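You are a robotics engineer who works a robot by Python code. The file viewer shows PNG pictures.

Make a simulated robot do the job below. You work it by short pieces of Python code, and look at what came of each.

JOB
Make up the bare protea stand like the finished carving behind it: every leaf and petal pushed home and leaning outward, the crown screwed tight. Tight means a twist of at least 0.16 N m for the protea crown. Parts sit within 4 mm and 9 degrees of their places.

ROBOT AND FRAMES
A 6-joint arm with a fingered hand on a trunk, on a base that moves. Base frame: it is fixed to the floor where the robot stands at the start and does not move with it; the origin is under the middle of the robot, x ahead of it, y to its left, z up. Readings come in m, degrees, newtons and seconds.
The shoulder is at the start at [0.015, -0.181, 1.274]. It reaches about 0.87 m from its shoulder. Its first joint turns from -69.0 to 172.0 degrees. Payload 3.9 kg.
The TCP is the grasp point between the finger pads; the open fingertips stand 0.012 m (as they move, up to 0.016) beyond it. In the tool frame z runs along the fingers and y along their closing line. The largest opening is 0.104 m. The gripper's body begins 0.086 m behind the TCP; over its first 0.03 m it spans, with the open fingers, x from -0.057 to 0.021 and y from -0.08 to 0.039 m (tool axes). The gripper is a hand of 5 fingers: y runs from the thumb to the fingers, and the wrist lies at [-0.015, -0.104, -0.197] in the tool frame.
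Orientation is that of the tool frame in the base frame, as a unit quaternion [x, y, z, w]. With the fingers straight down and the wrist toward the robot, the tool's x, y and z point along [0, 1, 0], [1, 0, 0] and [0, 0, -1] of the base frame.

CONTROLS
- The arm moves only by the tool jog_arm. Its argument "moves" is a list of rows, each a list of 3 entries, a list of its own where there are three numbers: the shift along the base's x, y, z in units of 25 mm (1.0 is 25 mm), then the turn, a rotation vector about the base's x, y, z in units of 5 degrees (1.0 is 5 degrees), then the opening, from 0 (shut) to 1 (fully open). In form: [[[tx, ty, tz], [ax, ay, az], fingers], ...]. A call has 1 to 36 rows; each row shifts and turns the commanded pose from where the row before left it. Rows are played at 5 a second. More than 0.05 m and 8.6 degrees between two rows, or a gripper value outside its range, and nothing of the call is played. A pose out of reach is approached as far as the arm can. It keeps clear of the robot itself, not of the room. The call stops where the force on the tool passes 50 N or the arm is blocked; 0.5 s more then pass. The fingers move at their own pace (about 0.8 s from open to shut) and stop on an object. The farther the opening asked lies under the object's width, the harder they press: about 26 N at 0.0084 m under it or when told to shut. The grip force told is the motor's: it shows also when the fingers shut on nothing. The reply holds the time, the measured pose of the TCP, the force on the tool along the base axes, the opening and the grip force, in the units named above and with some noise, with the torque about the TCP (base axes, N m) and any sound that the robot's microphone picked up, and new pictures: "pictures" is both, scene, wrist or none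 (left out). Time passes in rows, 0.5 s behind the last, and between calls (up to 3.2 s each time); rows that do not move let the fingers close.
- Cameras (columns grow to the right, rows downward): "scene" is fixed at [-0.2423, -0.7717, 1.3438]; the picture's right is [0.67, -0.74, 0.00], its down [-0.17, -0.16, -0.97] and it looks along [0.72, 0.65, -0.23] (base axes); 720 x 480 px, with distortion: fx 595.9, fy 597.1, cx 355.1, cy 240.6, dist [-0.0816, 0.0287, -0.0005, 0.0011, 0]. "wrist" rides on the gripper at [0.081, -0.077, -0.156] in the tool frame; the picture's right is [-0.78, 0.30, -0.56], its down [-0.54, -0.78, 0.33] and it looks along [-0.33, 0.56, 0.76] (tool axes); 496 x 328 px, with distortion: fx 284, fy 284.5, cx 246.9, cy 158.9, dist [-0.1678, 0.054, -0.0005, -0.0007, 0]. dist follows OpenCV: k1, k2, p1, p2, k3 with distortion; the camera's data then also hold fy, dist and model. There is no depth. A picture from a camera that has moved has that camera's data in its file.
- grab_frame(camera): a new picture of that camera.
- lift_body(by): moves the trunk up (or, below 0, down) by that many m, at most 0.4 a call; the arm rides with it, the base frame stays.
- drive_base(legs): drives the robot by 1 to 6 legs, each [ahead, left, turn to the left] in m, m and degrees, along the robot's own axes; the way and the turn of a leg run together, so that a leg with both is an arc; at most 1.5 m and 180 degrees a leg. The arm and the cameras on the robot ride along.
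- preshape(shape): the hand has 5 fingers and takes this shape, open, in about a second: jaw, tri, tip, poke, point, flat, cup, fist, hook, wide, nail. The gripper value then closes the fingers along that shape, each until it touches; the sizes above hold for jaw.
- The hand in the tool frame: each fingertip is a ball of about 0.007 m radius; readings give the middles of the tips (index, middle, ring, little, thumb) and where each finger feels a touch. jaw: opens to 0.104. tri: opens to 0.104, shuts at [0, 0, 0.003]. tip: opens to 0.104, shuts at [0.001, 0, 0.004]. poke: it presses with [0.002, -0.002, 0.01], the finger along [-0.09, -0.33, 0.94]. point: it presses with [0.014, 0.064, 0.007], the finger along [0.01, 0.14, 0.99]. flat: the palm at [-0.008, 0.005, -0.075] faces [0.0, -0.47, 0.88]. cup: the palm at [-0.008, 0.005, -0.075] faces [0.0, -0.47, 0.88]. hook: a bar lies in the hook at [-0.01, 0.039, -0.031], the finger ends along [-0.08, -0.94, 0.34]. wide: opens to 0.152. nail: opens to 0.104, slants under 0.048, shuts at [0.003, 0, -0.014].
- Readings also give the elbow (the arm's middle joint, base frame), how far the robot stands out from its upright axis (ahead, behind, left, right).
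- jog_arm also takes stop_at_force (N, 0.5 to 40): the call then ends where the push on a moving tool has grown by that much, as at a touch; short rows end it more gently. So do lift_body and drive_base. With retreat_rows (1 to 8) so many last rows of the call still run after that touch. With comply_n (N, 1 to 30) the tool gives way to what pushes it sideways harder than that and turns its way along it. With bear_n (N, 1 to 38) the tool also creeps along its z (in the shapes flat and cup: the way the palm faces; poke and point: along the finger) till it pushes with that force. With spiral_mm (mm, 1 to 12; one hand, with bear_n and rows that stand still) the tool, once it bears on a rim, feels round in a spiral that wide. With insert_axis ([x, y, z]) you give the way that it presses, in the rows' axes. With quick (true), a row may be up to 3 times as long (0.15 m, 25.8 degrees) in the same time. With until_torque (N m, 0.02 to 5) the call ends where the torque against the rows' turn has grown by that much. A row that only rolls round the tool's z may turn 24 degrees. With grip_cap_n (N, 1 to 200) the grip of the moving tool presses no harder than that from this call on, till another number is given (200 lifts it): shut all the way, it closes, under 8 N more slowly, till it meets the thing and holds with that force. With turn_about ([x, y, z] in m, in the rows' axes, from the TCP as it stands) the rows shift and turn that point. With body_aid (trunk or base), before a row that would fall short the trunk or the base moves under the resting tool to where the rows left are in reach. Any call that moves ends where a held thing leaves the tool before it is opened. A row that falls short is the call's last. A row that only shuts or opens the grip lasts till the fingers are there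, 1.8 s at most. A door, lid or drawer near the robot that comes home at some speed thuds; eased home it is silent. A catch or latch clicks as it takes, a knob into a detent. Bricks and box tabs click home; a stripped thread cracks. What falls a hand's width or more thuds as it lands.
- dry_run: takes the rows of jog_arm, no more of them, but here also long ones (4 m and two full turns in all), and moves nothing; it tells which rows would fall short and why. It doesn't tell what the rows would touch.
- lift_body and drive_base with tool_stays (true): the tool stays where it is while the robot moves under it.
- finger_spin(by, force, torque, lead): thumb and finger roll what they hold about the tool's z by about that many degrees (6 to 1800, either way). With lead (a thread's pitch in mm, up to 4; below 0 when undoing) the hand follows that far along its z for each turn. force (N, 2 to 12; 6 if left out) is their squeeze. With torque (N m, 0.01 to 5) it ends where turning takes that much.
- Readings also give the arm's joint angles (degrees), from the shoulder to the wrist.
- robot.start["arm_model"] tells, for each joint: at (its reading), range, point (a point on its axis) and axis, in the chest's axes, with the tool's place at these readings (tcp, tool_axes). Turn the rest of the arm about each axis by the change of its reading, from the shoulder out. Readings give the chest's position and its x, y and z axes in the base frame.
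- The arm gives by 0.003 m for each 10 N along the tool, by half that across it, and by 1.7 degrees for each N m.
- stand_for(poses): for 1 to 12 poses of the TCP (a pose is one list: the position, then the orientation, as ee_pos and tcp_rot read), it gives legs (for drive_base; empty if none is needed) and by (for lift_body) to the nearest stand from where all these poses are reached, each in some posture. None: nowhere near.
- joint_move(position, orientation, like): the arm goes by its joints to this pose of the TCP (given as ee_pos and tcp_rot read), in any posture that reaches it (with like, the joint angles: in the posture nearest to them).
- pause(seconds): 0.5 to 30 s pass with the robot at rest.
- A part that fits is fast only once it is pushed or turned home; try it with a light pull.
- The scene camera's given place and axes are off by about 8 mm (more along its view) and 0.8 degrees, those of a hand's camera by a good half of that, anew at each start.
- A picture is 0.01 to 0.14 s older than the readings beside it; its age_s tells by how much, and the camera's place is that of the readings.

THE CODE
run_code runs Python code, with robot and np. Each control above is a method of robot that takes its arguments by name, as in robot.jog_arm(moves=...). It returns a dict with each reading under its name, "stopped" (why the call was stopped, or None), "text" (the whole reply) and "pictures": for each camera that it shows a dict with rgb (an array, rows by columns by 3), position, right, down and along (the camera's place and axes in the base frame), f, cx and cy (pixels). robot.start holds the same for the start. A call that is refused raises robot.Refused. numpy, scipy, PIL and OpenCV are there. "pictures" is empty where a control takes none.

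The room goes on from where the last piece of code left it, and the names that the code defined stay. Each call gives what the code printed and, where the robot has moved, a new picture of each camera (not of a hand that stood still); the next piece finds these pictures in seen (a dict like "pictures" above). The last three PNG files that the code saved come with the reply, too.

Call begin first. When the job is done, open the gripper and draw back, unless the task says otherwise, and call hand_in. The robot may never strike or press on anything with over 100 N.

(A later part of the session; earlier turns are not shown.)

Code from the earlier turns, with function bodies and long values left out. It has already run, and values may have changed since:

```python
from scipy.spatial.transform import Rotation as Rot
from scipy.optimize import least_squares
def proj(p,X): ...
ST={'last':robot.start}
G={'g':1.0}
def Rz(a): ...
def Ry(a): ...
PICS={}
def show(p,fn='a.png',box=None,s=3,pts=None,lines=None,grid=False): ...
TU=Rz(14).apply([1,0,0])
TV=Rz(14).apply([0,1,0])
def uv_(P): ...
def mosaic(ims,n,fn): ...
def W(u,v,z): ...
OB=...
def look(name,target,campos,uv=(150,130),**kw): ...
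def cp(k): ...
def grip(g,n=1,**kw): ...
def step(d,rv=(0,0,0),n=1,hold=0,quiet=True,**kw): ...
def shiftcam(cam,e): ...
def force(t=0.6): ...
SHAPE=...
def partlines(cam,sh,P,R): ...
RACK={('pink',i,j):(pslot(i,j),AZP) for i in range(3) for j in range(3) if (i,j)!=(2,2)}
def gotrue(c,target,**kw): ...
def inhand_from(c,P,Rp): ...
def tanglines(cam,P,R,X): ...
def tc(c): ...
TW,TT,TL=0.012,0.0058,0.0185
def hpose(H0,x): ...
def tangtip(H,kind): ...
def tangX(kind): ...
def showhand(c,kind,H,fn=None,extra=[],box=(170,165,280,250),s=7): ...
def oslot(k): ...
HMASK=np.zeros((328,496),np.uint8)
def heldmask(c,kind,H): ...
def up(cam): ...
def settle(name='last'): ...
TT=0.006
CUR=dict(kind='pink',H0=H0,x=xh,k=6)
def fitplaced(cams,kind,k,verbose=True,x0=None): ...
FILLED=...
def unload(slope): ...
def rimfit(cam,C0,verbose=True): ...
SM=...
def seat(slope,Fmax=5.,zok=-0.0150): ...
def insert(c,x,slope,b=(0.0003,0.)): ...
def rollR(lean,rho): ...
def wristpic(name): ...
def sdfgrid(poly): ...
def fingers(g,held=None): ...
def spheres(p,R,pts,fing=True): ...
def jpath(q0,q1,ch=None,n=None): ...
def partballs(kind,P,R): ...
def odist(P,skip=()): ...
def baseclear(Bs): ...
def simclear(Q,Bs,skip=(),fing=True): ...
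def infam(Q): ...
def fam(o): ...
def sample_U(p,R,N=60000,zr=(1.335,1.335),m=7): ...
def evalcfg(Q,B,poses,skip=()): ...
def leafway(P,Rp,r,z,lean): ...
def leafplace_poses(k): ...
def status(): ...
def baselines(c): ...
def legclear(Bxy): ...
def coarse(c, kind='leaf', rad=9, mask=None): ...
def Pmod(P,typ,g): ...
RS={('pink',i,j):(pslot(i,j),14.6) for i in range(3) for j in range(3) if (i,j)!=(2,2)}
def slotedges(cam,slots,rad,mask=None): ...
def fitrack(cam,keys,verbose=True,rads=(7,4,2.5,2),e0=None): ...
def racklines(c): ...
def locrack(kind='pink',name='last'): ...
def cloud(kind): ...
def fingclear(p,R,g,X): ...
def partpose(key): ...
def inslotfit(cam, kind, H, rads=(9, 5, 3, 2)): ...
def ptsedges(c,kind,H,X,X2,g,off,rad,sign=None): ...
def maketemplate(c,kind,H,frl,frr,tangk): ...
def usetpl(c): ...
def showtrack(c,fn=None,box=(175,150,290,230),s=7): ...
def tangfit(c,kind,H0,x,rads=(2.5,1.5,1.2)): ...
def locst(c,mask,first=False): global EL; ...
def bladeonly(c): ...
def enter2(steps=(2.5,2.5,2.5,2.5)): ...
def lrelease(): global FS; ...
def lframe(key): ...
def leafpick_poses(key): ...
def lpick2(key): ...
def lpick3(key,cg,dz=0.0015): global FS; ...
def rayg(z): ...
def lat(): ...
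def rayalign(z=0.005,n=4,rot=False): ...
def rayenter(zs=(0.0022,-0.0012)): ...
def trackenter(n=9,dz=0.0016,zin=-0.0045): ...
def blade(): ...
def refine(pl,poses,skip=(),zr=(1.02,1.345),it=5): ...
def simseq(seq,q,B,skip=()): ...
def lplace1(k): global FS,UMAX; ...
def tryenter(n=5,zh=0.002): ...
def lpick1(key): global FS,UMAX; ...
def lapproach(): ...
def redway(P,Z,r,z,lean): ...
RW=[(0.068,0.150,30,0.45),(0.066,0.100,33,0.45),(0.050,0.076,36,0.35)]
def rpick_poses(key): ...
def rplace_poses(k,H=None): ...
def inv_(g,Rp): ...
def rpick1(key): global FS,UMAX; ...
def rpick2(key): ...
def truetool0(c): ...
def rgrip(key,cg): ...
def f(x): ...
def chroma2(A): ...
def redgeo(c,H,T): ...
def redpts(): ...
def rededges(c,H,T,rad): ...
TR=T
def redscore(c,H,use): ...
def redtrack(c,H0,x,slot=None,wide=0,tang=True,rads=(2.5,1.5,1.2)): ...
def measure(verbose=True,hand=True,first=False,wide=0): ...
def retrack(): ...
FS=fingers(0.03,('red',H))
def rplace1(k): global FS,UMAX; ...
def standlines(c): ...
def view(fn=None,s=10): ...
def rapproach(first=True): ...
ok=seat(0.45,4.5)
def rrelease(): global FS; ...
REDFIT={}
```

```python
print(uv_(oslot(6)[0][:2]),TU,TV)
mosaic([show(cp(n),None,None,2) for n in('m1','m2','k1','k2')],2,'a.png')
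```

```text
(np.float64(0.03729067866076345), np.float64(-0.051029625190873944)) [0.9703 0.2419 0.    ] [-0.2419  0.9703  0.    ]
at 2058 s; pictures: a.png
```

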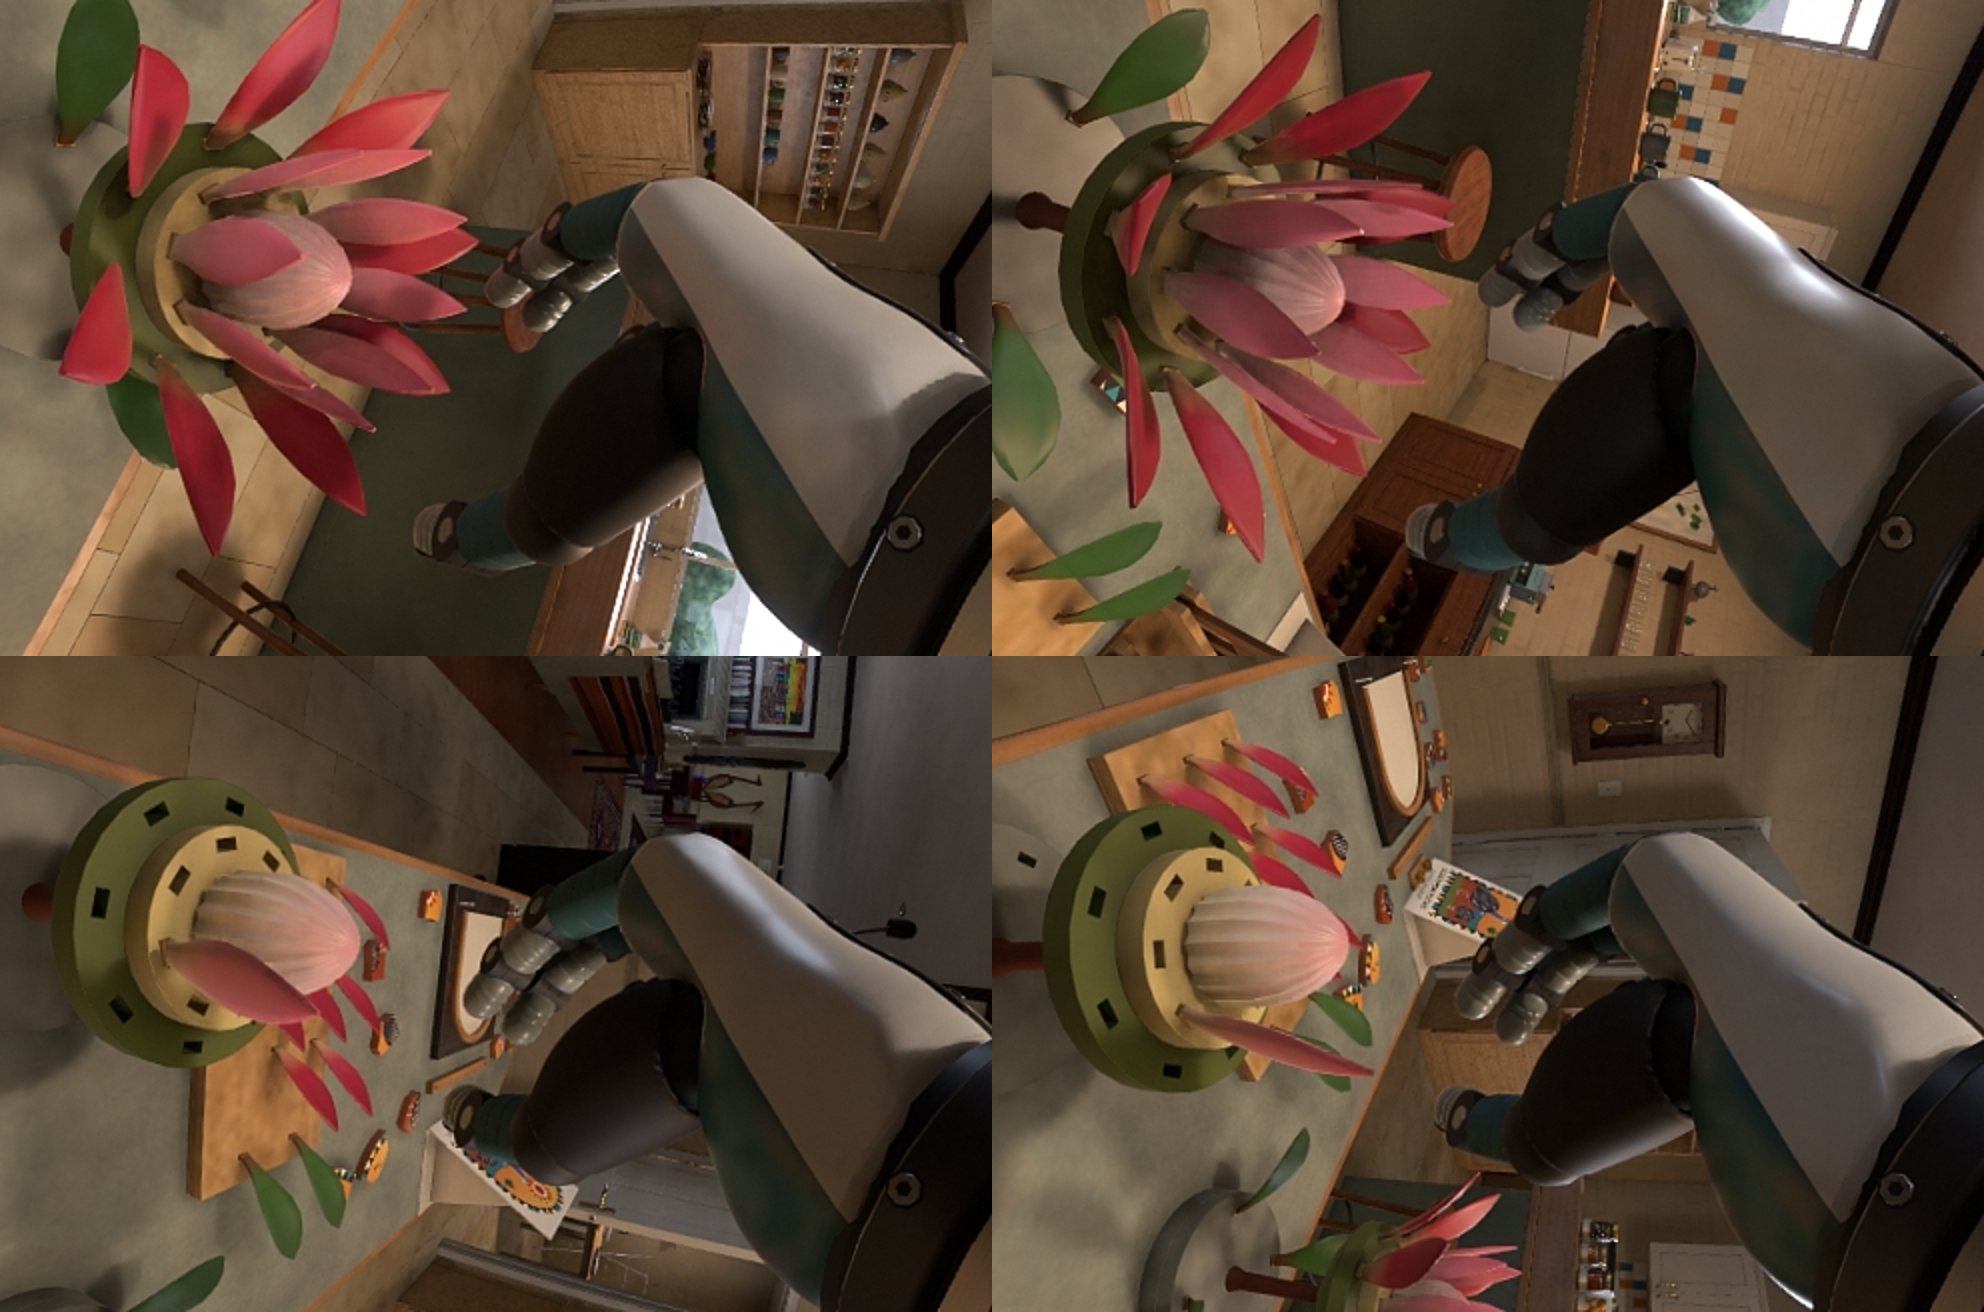

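```python
UMAX=-0.46;FS=fingers(0.45)
c=look('sr1',np.r_[SM[:2],1.03],W(-0.09,-0.22,1.15),uv=(110,150));status()
cs=rimfit(cp('sr1'),SM[:2]);x,ps=fitplaced([cs],'red',6,x0=[1.3,0.5,0,0,2,0])
u=proj(cs,oslot(6)[0]);show(cs,'a.png',(u[0]-60,u[1]-80,u[0]+150,u[1]+90),7,lines=partlines(cs,SHAPE['red'],*ps),pts=cs['E'])
```

```text
sc50 [-39. 125.   0.  98.  52.  41. 101.] [-0.05  0.21 16.23  1.17] [0.576  0.1004 1.0031] [-0.2368  0.7725 -0.5891]
route clearance 0.025 [('lift', 1.34), ('xy', [-0.05, 0.21]), ('turn', 16.23), ('lift', 1.17)]
  left over [ 0.0081 -0.0031 -0.0015] 0.3
t2080 p [0.5761 0.0995 1.0005] F [0.7, 0.1, 0.1] T [0.0, -0.01, 0.0] gap 0.0445 gf 0.1 J [-44.5, 131.0, 0.0, 92.5, 58.0, 45.8, 100.3] 
base [-0.054  0.215 16.2    1.168] uv [-0.589  0.134] baseclear 0.238 arm clear 0.073 q [-41. 127.   0.  95.  54.  44. 101.] tcp [0.5756 0.0995 1.0007] fam True
rim [87 62 63] [-0.6  0.3  2.2] med 0.19
red 6 offset mm/deg [ 2.1 -0.   4.8 -2.7  3.7  4.2] [68] med 0.18
at 2081 s; pictures: scene, wrist, a.png
```

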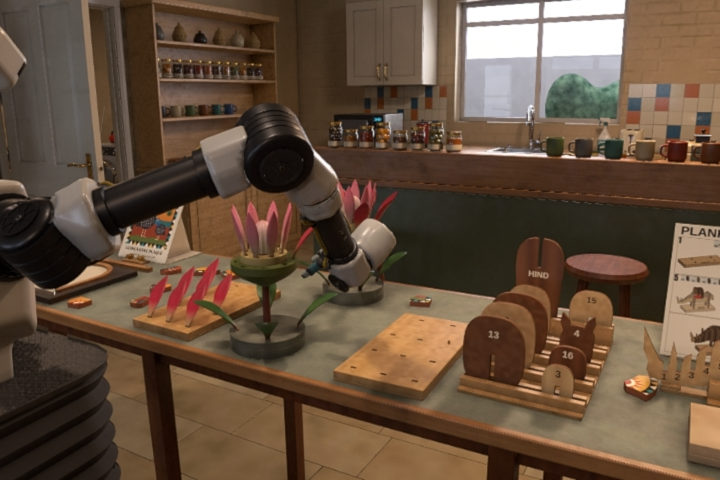

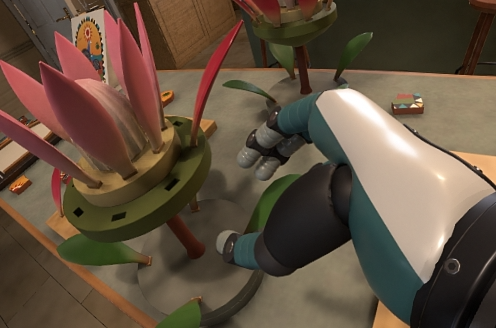

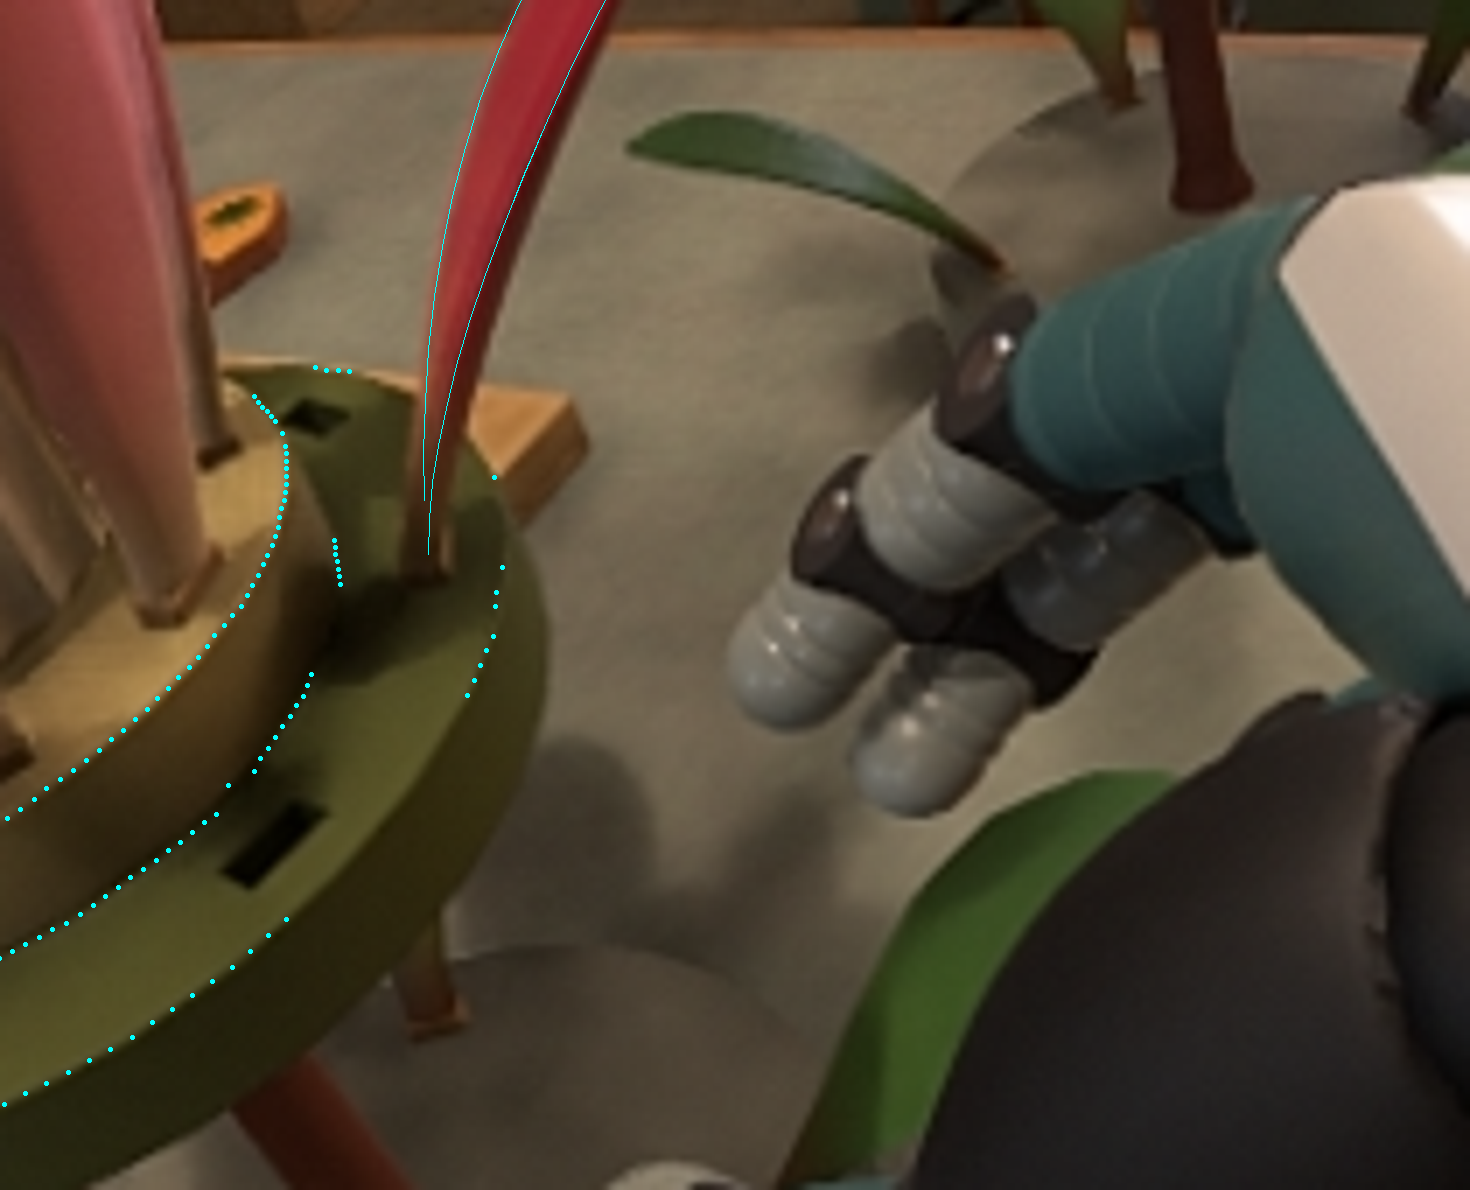

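```python
def footbox(c,S,az,h,dx=0):
    X=np.array([[a*TT/2+dx,b*TW/2,z] for z in(0,h) for a,b in((-1,-1),(-1,1),(1,1),(1,-1))]);U=proj(c,S+Rz(az).apply(X));return [U[[0,1,2,3,0]],U[[4,5,6,7,4]]]
def bright(c,k=1.6):
    d={a:b for a,b in c.items() if a!='_u'};d['rgb']=np.clip(255*(c['rgb']/255.)**0.7*k/1.3,0,255).astype(np.uint8);return d
S,az=oslot(6);u=proj(cs,S);b=(u[0]-14,u[1]-18,u[0]+14,u[1]+10)
ims=[show(bright(cs),None,b,17),show(bright(cs),None,b,17,lines=footbox(cs,S,az,0.0025))]
m1,m2=bright(cp('m1')),bright(cp('m2'))
for m,u in((m1,(108,73)),(m1,(80,182)),(m1,(66,96)),(m2,(92,78)),(m2,(127,79)),(m2,(89,187))):
    ims.append(show(m,None,(u[0]-14,u[1]-14,u[0]+14,u[1]+14),17))
mosaic(ims,4,'a.png')
```

```text
at 2081 s; pictures: a.png
```

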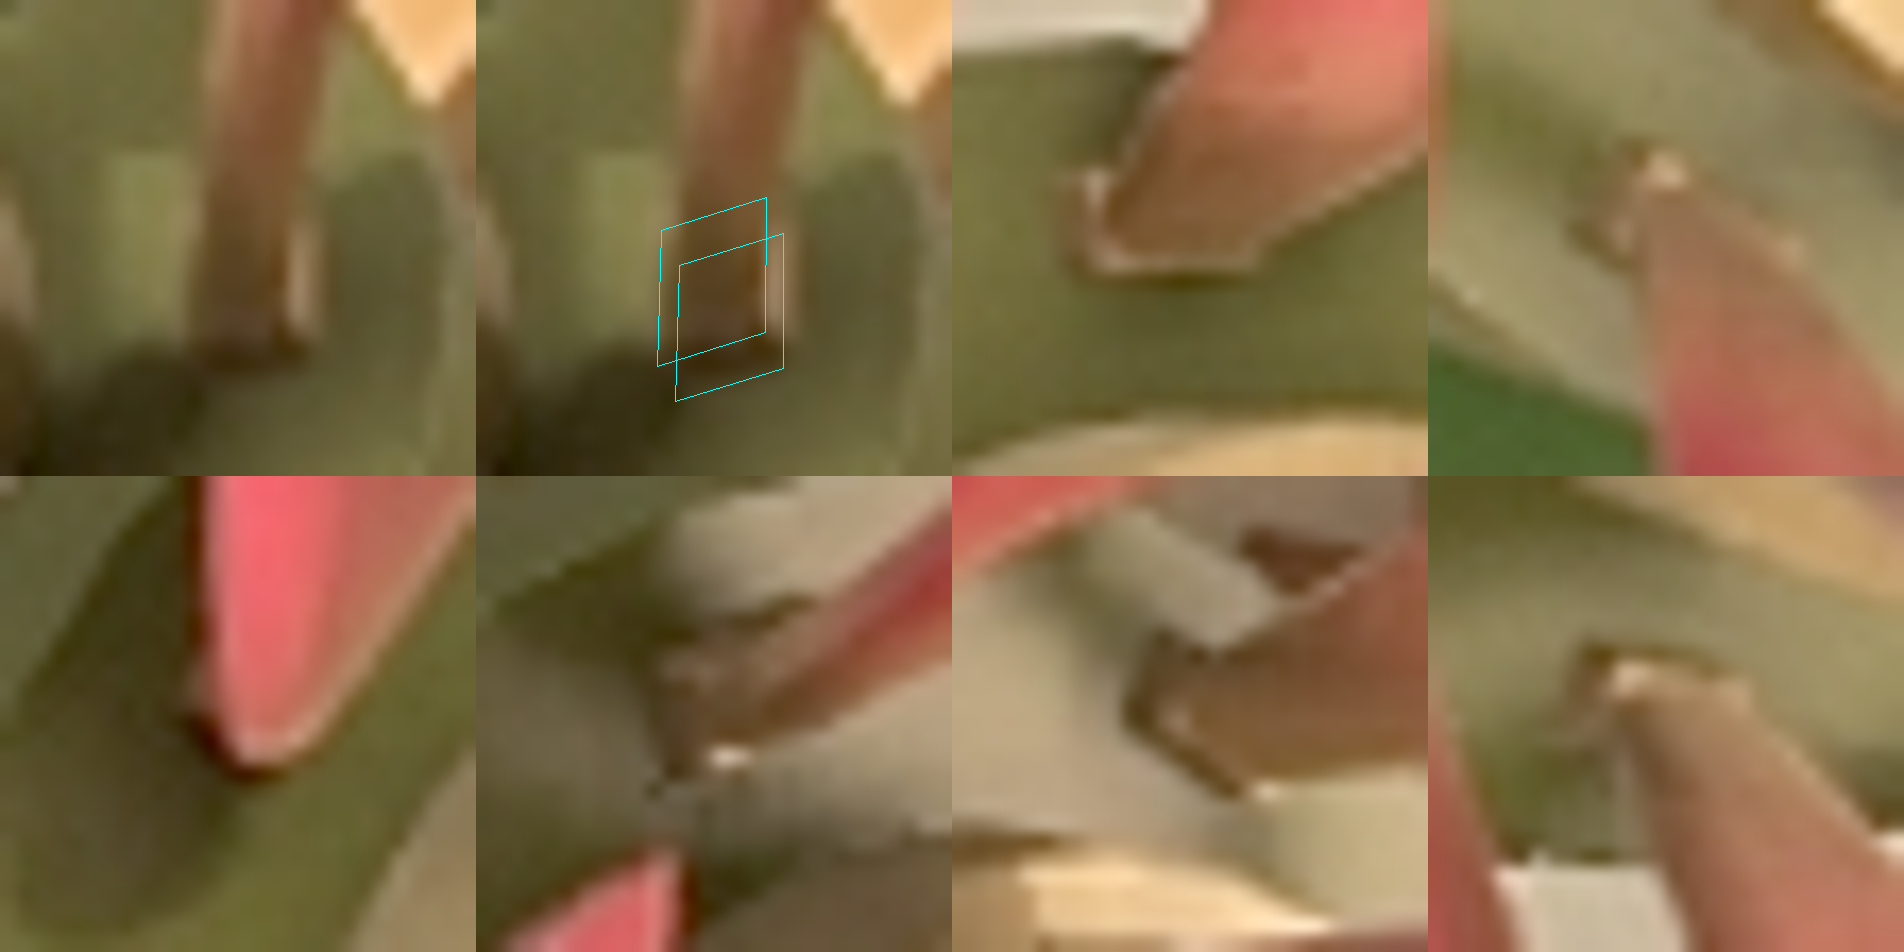

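```python
def rgrip(key,cg):
    global FS
    P,Rp=partpose(key);c0=truetool0(cg);Q=Rot.from_rotvec(cg['e'][3:]);X=P+Rp.apply([0.01,0,0.02]);c0=shiftcam(c0,np.r_[(X-cg['position'])-Q.inv().apply(X-cg['position']),0,0,0])
    H0=inhand_from(c0,P,Rp);CUR.clear();CUR.update(kind='red',H0=H0,x=np.zeros(6))
    x,q=redtrack(cg,H0,np.zeros(6),wide=3,tang=False);print(' before',x.round(1),round(q,2),'nominal tip',(tangtip(H0,'red')*1000).round(1));assert q>0.5
    grip(0.12,2);r=grip(0,6,grip_cap_n=9);c=settle('rg');print(' gap',ST['last']['finger_gap'],'F',ST['last']['mean force'],ST['last'].get('touch'))
    x,q=redtrack(c,H0,x,wide=3,tang=False);CUR.update(x=x,c=c);print(' gripped',x.round(1),round(q,2));i0=showhand(c,'red',hpose(H0,x),box=(185,155,300,228),s=8);assert q>0.5
    return i0
def rlift(key):
    global FS
    r=step([0,0,0.03],n=6,stop_at_force=5);assert not r['stopped'],r['text']
    RS[key]=RACK.pop(key);OB.pop(key,None);FS=fingers(0.03,('red',hpose(CUR['H0'],CUR['x'])))
    r=step([0,0,0.10],n=6,stop_at_force=4);assert not r['stopped'],r['text']
    c,q=retrack();CUR['c']=c;assert q>0.5
    return show(c,None,(185,155,300,228),8,lines=tanglines(tc(c),*hpose(CUR['H0'],CUR['x']),tangX('red')),pts=CUR['E'])
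print(list(OB.keys()))
key=('red',2,0);pl=rpick1(key);status();cg=rpick2(key)
```

```text
['table', 'rhino', 'sign', 'model', 'stand', 'ml0', 'ml1', 'ml2', 'ml3', ('red', 0, 0), ('red', 0, 1), ('red', 0, 2), ('red', 1, 0), ('red', 1, 1), ('red', 1, 2), ('red', 2, 0), 'rackP', 'rackR', ('pl', 3), ('pl', 2), ('pl', 0), ('pl', 1), ('pr', 6)]
  sc43 [ -49.  121.    0.   65.  -40.   51. -147.] [ 0.02  0.32 72.53  1.2 ] m16 sv0.065 cl0.065
route clearance 0.026 [('lift', 1.34), ('turn', 72.53), ('xy', [0.02, 0.32]), ('lift', 1.2)]
  left over [-0.0002 -0.0011 -0.0039] 0.2
t2106 p [0.683  0.5938 0.9745] F [-0.3, 0.0, 0.4] T [0.0, 0.01, -0.01] gap 0.0445 gf 0.0 J [-42.6, 124.4, 0.0, 58.0, -42.9, 60.1, -146.7] 
base [ 0.027  0.319 72.4    1.2  ] uv [-0.485  0.214] baseclear 0.118 arm clear 0.098 q [ -36.  121.    0.   62.  -49.   61. -144.] tcp [0.683  0.5938 0.9745] fam True
rack fit [82, 70, 75] 15 [-5.4 -1.5  1.9] [ 0.   -0.74  0.01] med 0.37
rack fit [55, 78] 0 [-2.4 -3.9 -0.5] [ 0.02 -0.02  0.04] med 0.28
rack fit [39, 74] 0 [-1.  -2.3  0.3] [ 0.   -0.03 -0.01] med 0.27
rack fit [40, 55] 0 [-0.2 -2.3 -0.1] [-0.   -0.05 -0.01] med 0.42
   err mm [-0.3 -1.5  0.3] deg [ 0.1 -0.3  0.1]
rack fit [58, 61] 0 [-1.  -2.7  0.2] [ 0.04 -0.04  0.03] med 0.25
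   err mm [ 0.5 -0.1 -1.3] deg [ 0.1 -0.2  0.1]
rack fit [58, 58] 0 [-2.1 -2.5  1.1] [ 0.03 -0.05  0.03] med 0.35
   err mm [0.5 0.4 0.2] deg [ 0.1 -0.2  0. ]
[-0.29, -0.01, 0.0] None
at 2116 s; pictures: scene, wrist, a.png
```

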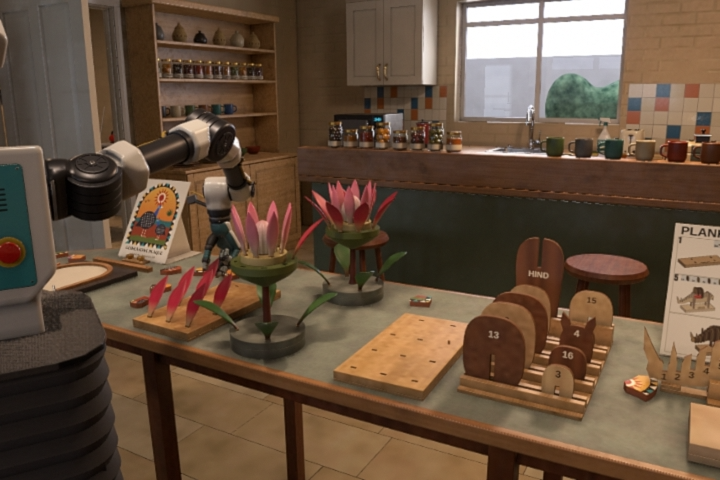

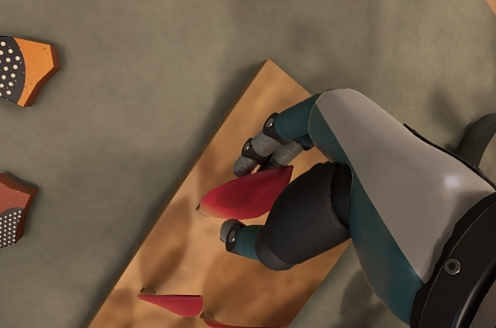

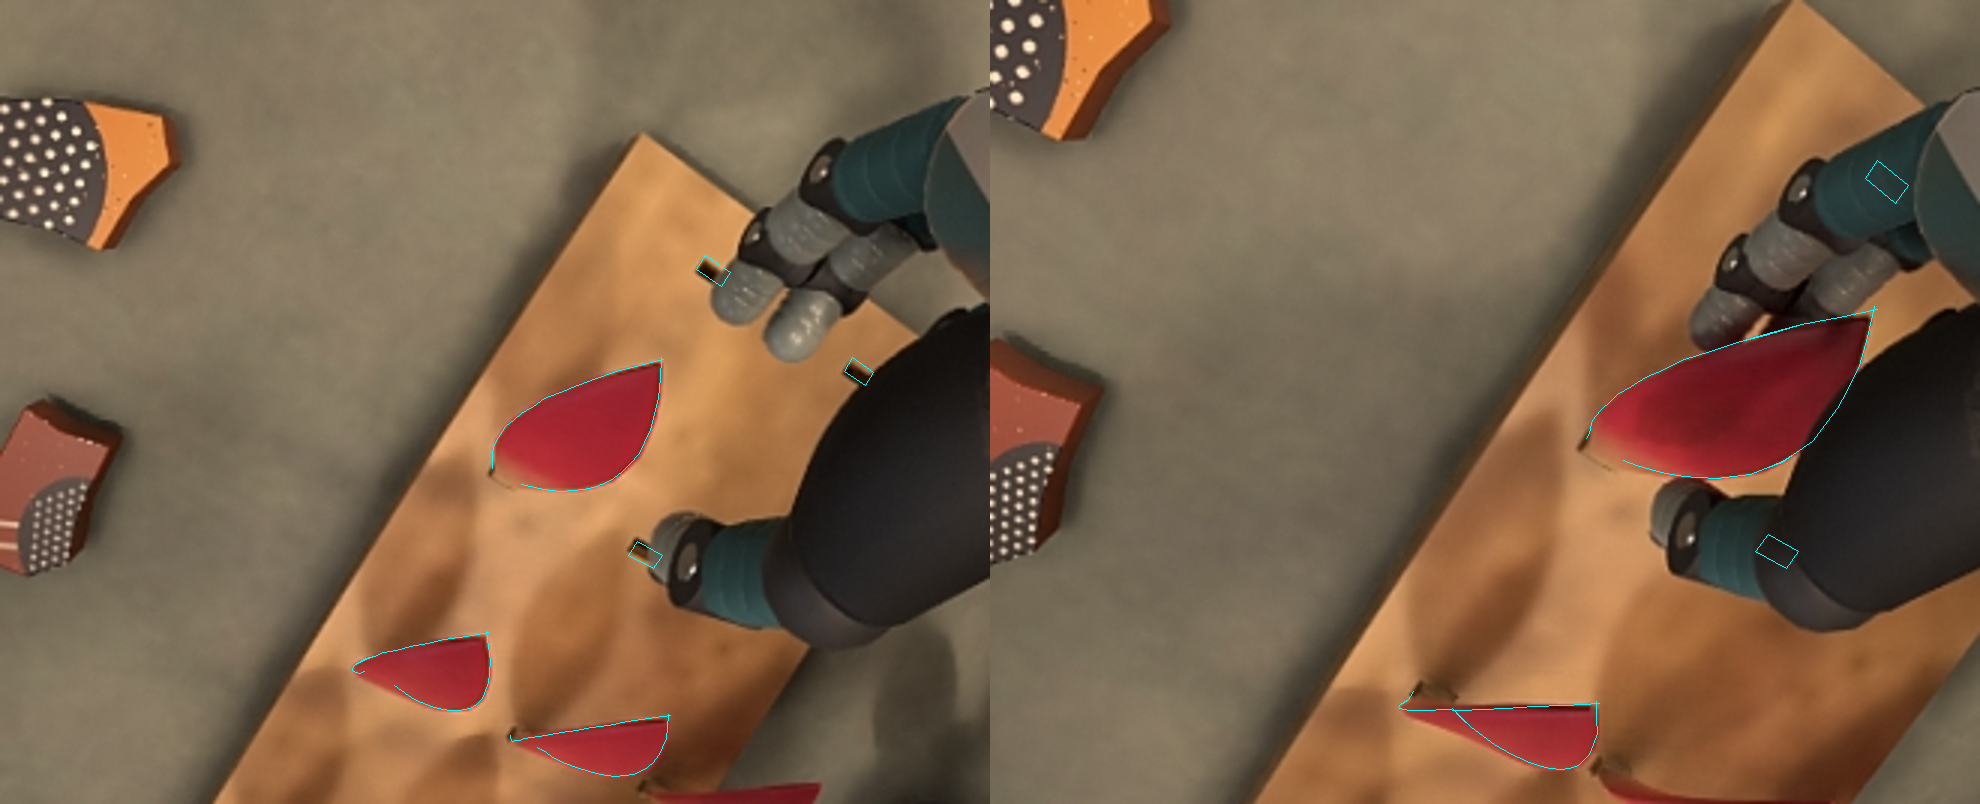

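```python
i0=rgrip(key,cg);i1=rlift(key);mosaic([i0,i1],2,'a.png');print((tangtip(hpose(CUR['H0'],CUR['x']),'red')*1000).round(1))
```

```text
before [-0.1  1.   0.6 -0.4 -0.4  0.1] 0.94 nominal tip [ 0.3 15.6 79.3]
 gap 0.004 F [0.17, 0.04, -0.38] [[0.0084, 0.0017, 0.004], [-0.009, 0.002, 0.0031], None, None, [0.0004, -0.0039, 0.0032]]
 gripped [ 1.4  0.6 -0.1 -0.8 -0.6  0.1] 0.52
  retrack [ 0.5  0.7  1.6 -1.5 -1.1  0.1] 0.59 [6 5 0 9 1 0 6]
[-0.7 13.8 79.6]
at 2127 s; pictures: scene, wrist, a.png
```

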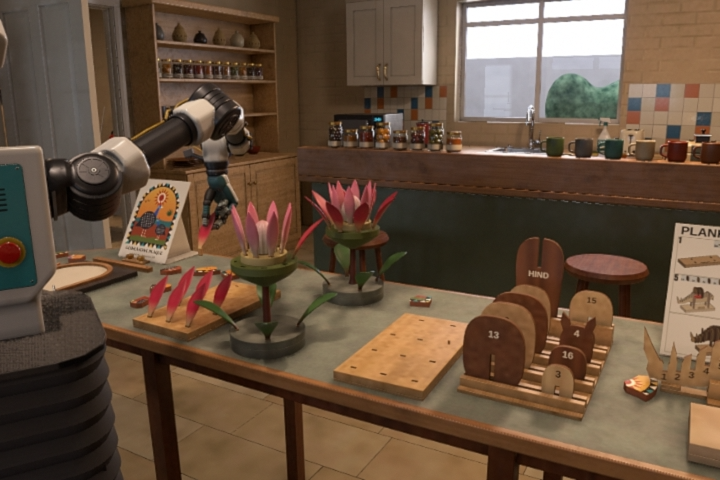

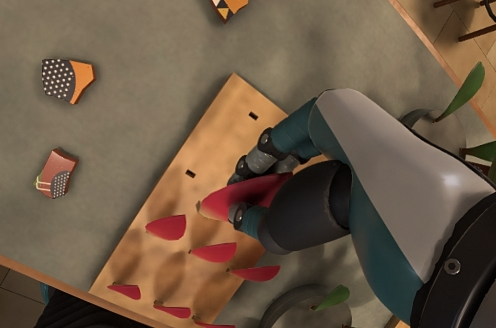

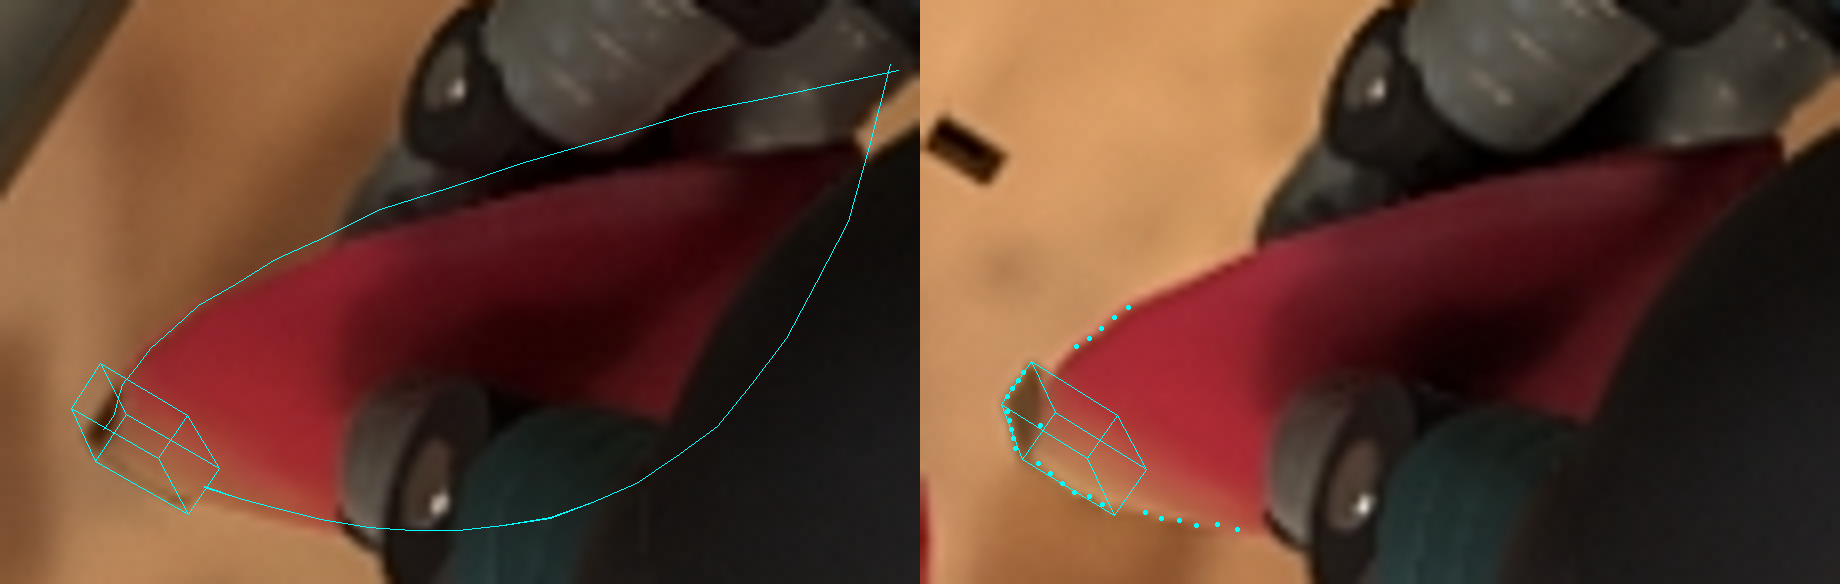

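```python
def rock(H,roll,pitch):
    piv=H[0]+H[1].apply([0,0,-0.008]);R=H[1]*Rot.from_rotvec(np.radians([roll,pitch,0]));return piv-R.apply([0,0,-0.008]),R
def rebase(c,H):
    use=~np.isin(TR['g'],(3,4));up(c)
    best=max((redscore(c,rock(H,a,b),use)-0.03*a*a,a,b) for a in np.arange(-3,3.1,.5) for b in np.arange(-8,4.1,.5));H1=rock(H,*best[1:])
    x,q=redtrack(c,H1,np.zeros(6),tang=False);print('  rocked',np.round(best,1),x.round(1),round(q,2));return hpose(H1,x),q
Hb=hpose(CUR['H0'],redtrack(cg,CUR['H0'],np.zeros(6),wide=3,tang=False)[0])
H1,q=rebase(cp('rg'),Hb);i0=showhand(cp('rg'),'red',H1,box=(185,155,300,228),s=8)
CUR['H0']=H1;CUR['x']=np.zeros(6);c,q=retrack();print((tangtip(hpose(CUR['H0'],CUR['x']),'red')*1000).round(1))
mosaic([i0,show(c,None,(185,155,300,228),8,lines=tanglines(tc(c),*hpose(CUR['H0'],CUR['x']),tangX('red')),pts=CUR['E'])],2,'a.png')
def rgrip(key,cg):
    P,Rp=partpose(key);c0=truetool0(cg);Q=Rot.from_rotvec(cg['e'][3:]);X=P+Rp.apply([0.01,0,0.02]);c0=shiftcam(c0,np.r_[(X-cg['position'])-Q.inv().apply(X-cg['position']),0,0,0])
    H0=inhand_from(c0,P,Rp);CUR.clear();CUR.update(kind='red',H0=H0,x=np.zeros(6))
    x,q=redtrack(cg,H0,np.zeros(6),wide=3,tang=False);print(' before',x.round(1),round(q,2),'nominal tip',(tangtip(H0,'red')*1000).round(1));assert q>0.5
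    grip(0.12,2);r=grip(0,6,grip_cap_n=9);c=settle('rg');print(' gap',ST['last']['finger_gap'],'F',ST['last']['mean force'],ST['last'].get('touch'))
    H1,q=rebase(c,hpose(H0,x));CUR.update(H0=H1,c=c);i0=showhand(c,'red',H1,box=(185,155,300,228),s=8);assert q>0.6
    return i0
```

```text
rocked [19.9  0.  -2.5] [ 1.2  1.3  0.2 -0.2  0.  -0. ] 0.91
  retrack [-0.9 -2.7  0.1  0.2 -0.7  0.3] 0.96 [ 5 12  7  9  4  1  6]
[-0.7 14.6 79.5]
at 2128 s; pictures: scene, wrist, a.png
```

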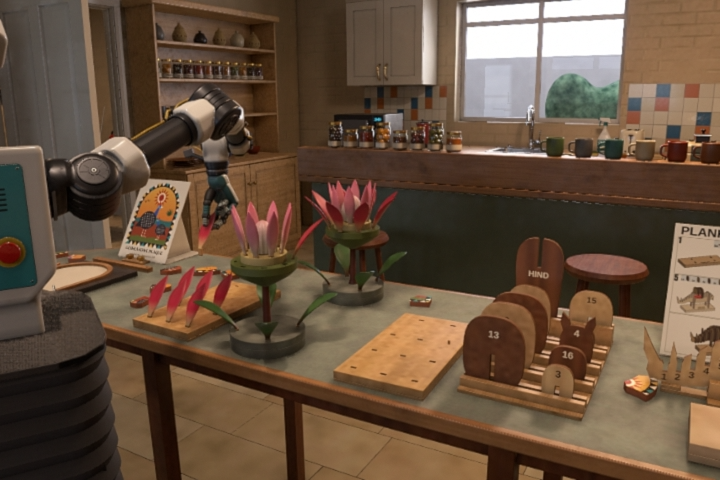

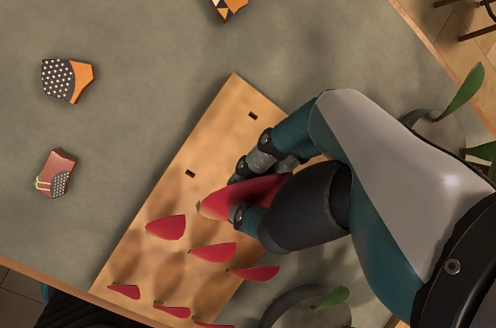

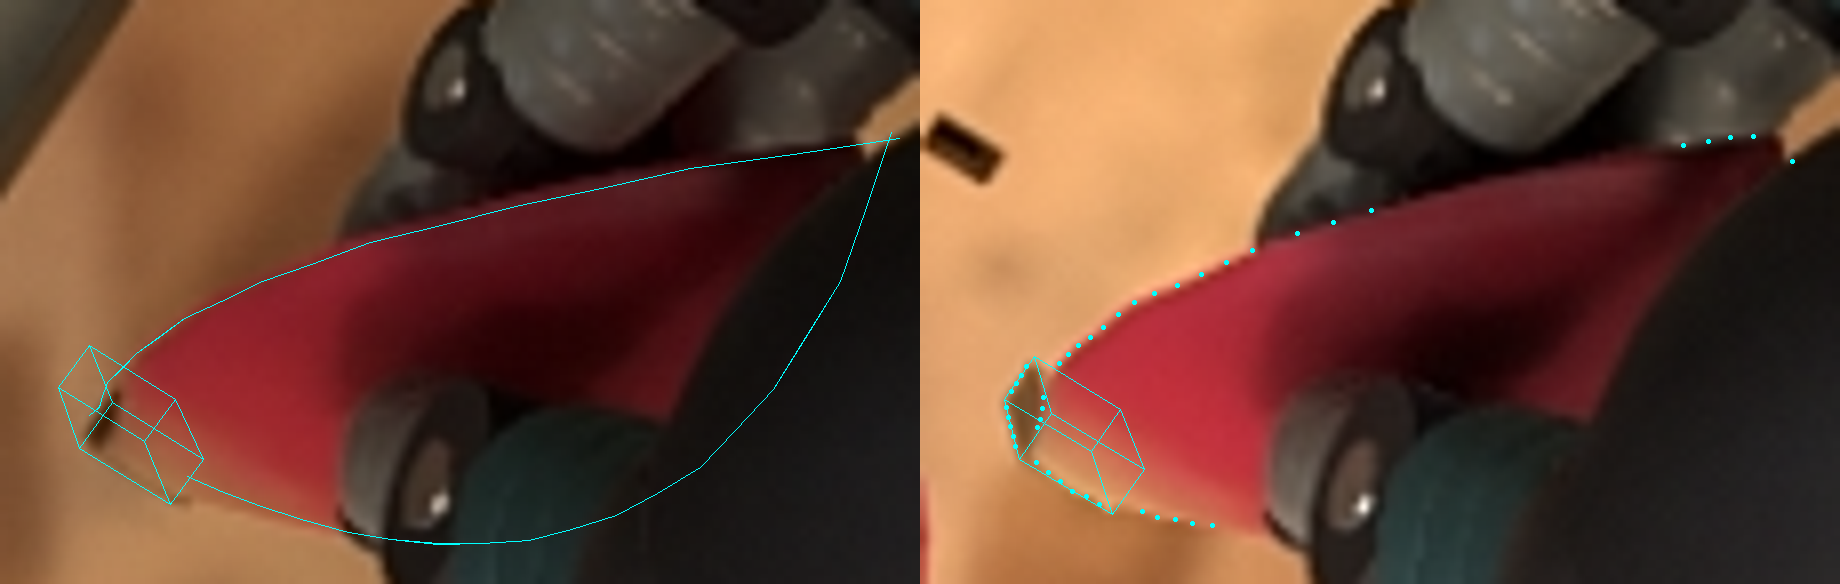

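```python
def rock(H,y):
    piv=H[0]+H[1].apply([0,0,-0.008]);R=H[1]*Rot.from_rotvec(np.radians(y[:3]));return piv-R.apply([0,0,-0.008])+H[1].apply(np.array(y[3:6])/1000),R
def rebase(c,H):
    T=TR;g=T['g'];use=~np.isin(g,(3,4));up(c)
    best=max((redscore(c,rock(H,[a,b,0,0,0,0]),use)-0.03*a*a,a,b) for a in np.arange(-4,4.1,.5) for b in np.arange(-8,4.1,.5));y=np.r_[best[1:],0,0,0,0]
    w=np.where(np.isin(g,(2,5)),0.5,0.35)
    for rad in(3.5,2,1.5):
        E,N,off,ok=rededges(c,rock(H,y),T,rad);ok&=use
        def f(y):
            U,_=redgeo(c,rock(H,y),T);return np.r_[((((U-E)*N).sum(1)+T['off'])/w)[ok],np.tile(y/np.array([2,4,2,.4,.4,.4])/5,25)]
        s=least_squares(f,y,loss='cauchy');y=s.x
    inl=np.abs(s.fun[:-150])<1.8;q=inl.sum()/use.sum();CUR['E']=E[ok][inl];print('  rocked',np.round(best,1),y.round(1),round(q,2));return rock(H,y),q
H1,q=rebase(cp('rg'),Hb);i0=showhand(cp('rg'),'red',H1,box=(185,155,300,228),s=8)
CUR['H0']=H1;CUR['x']=np.zeros(6);c,q=retrack();print((tangtip(hpose(CUR['H0'],CUR['x']),'red')*1000).round(1))
mosaic([i0,showhand(c,'red',hpose(CUR['H0'],CUR['x']),box=(185,155,300,228),s=8)],2,'b.png')
assert q>0.8
pl=rplace1(7);rapproach()
```

```text
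rocked [19.9  0.  -2.5] [-0.8 -2.9  0.8 -0.6 -0.4  0.2] 0.88
  retrack [ 0.4 -0.8 -0.1 -0.4  0.1 -0. ] 0.96 [ 5 12  7  9  4  2  5]
[-0.8 14.6 79.4]
  sc44 [  -4.  114.    0.   88.  -65.   80. -135.] [ 0.07  0.18 52.08  1.19] m21 sv0.070 cl0.024
route clearance 0.050 [('lift', 1.2), ('xy', [0.07, 0.18]), ('turn', 52.08), ('lift', 1.19)]
  left over [-0.0019  0.0039  0.0008] 0.5
t2137 p [0.6784 0.2399 1.1417] F [0.0, -0.9, 0.8] T [0.02, 0.01, 0.04] gap 0.0046 gf 8.9 J [-10.6, 127.8, 0.0, 73.6, -49.5, 84.1, -146.4] 
base [ 0.072  0.186 51.6    1.188] uv [-0.474  0.075] baseclear 0.093 arm clear 0.084 q [  -8.  126.    0.   74.  -51.   85. -146.] tcp [0.6784 0.2399 1.1417] fam True
  coarse [ 0. -1.] 2.48
 tip(r,t,z) [30.1  3.1 70.7] rot [ 2.3 -1.   0.2] F [ 0.1 -0.1  0.3] | [-0.  0.] 0.89 [ 6 12  7  7  3  0  6] | stand (66, 73) [-0.8 -0.1  0.6]
 tip(r,t,z) [10.9  2.8 35.2] rot [-0.3  1.  -0.2] F [ 0.2 -0.2  0. ] | [ 0.1 -1.1] 0.85 [ 6 12  7  3  3  2  6] | stand (50, 59) [-1.2  1.1  0.9]
 tip(r,t,z) [ 4.5  2.2 15.5] rot [-0.2 -0.1 -0.1] F [ 0.3 -0.4 -0. ] | [-0. -0.] 0.87 [ 6 12  7  4  3  2  6] | stand (47, 55) [-2.2  0.6  1.8]
 tip(r,t,z) [ 1.2 -0.9  5.5] rot [-2.7  0.5 -1.1] F [0.  0.3 1. ] | [-2.8 -1. ] 0.83 [ 5 12  7  2  4  2  6] | stand (42, 52) [-1.2  0.1  1.4]
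at 2143 s; pictures: scene, wrist, b.png, a.png
```

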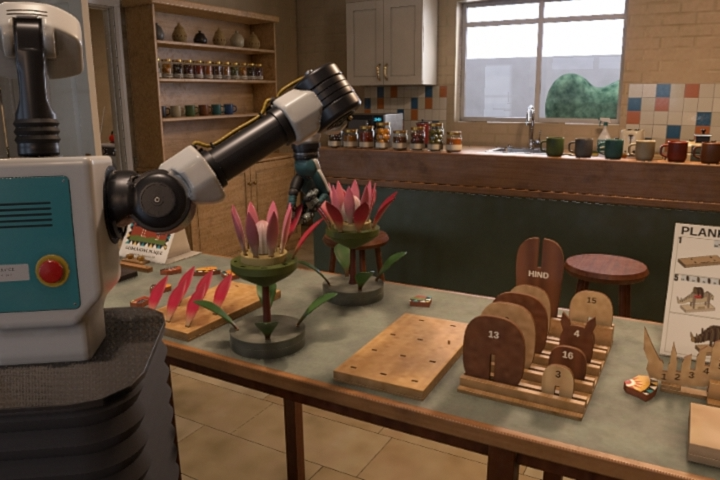

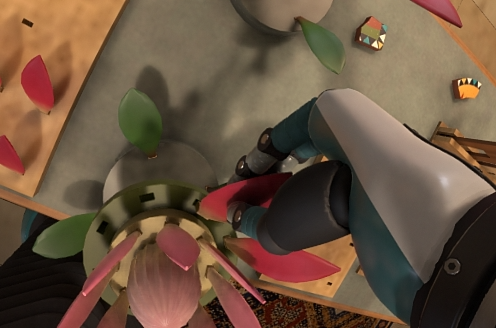

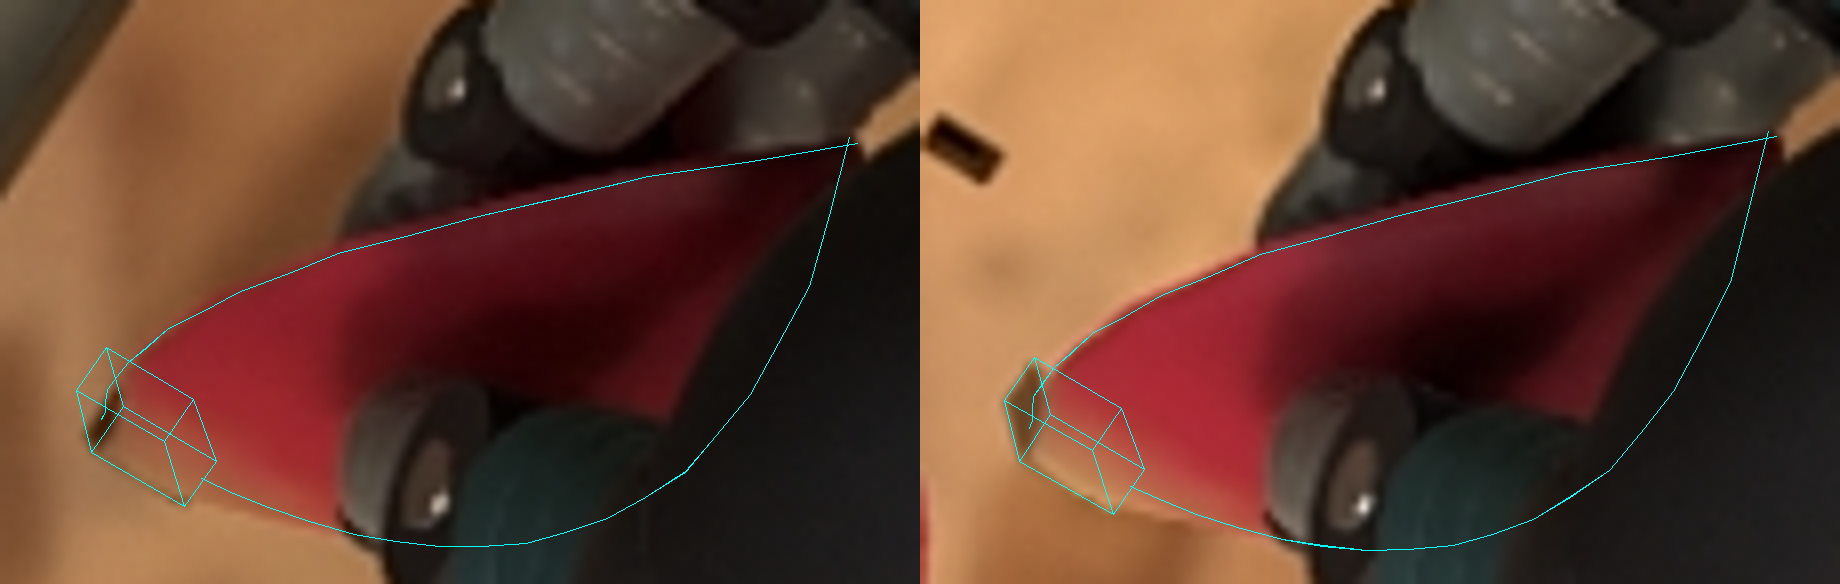

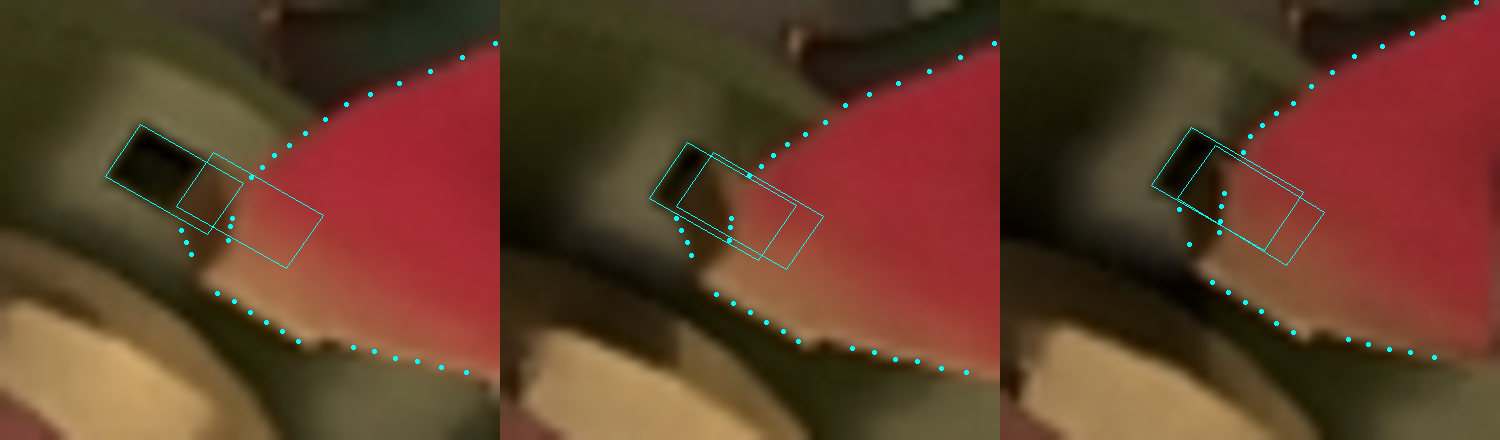

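```python
measure();print(force(1.0),ST['last'].get('touch'),ST['last']['finger_gap'],CUR['x'].round(1));status()
print(ST['last']['text'])
show(bright(CUR['c'],1.4),'a.png',(130,120,400,328),6)
```

```text
tip(r,t,z) [ 1.  -1.1  5.4] rot [-2.7  0.5 -1.3] F [0.2 0.3 0.6] | [-0. -0.] 0.85 [ 5 12  7  3  4  2  6] | stand (43, 50) [-1.  -0.1  1.3]
[ 0.01 -0.24  0.39] [[0.0083, 0.0018, 0.0029], [-0.0089, 0.0004, 0.0034], None, None, [-0.0001, -0.0041, 0.0031]] 0.0043 [ 0.9 -0.6  1.4  0.1 -0.5  0.1]
base [ 0.072  0.186 51.6    1.188] uv [-0.474  0.075] baseclear 0.093 arm clear 0.032 q [  -7.  120.    0.   86.  -60.   80. -137.] tcp [0.6497 0.2389 1.0756] fam True
time_s: 2144.8
ee_pos: [0.6497, 0.2389, 1.0756]
tcp_rot: [0.642, 0.7, -0.239, -0.205]
ft_force: [1.1, -0.5, 0.7]
mean force: [0.01, -0.24, 0.39]
torque: [0.02, 0.01, 0.0]
finger_gap: 0.0043
grasp_force: 9.3
shape: tri
fingertips: [[0.0078, 0.0066, 0.0035], [-0.0093, 0.0061, 0.0033], [-0.0248, -0.0043, -0.0663], [-0.0373, -0.006, -0.0712], [-0.0002, -0.01, 0.0017]]
touch: [[0.0083, 0.0018, 0.0029], [-0.0089, 0.0004, 0.0034], -, -, [-0.0001, -0.0041, 0.0031]]
joint angles: [-9.9, 122.1, 0.0, 85.0, -58.1, 78.5, -137.7]
elbow: [0.4964, -0.0252, 1.3471]
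trunk travel left (down, up): [-0.29, 0.167]
robot x, y, heading: [0.072, 0.1859, 51.6]
stands out: [0.475, 0.31, 0.295, 0.563]
chest position: [0.0767, 0.1819, 1.1876]
chest axes: [[0.6169, 0.7824, -0.0852], [-0.7851, 0.6194, 0.0032], [0.0553, 0.0649, 0.9964]]
at 2145 s; pictures: scene, wrist, a.png
```

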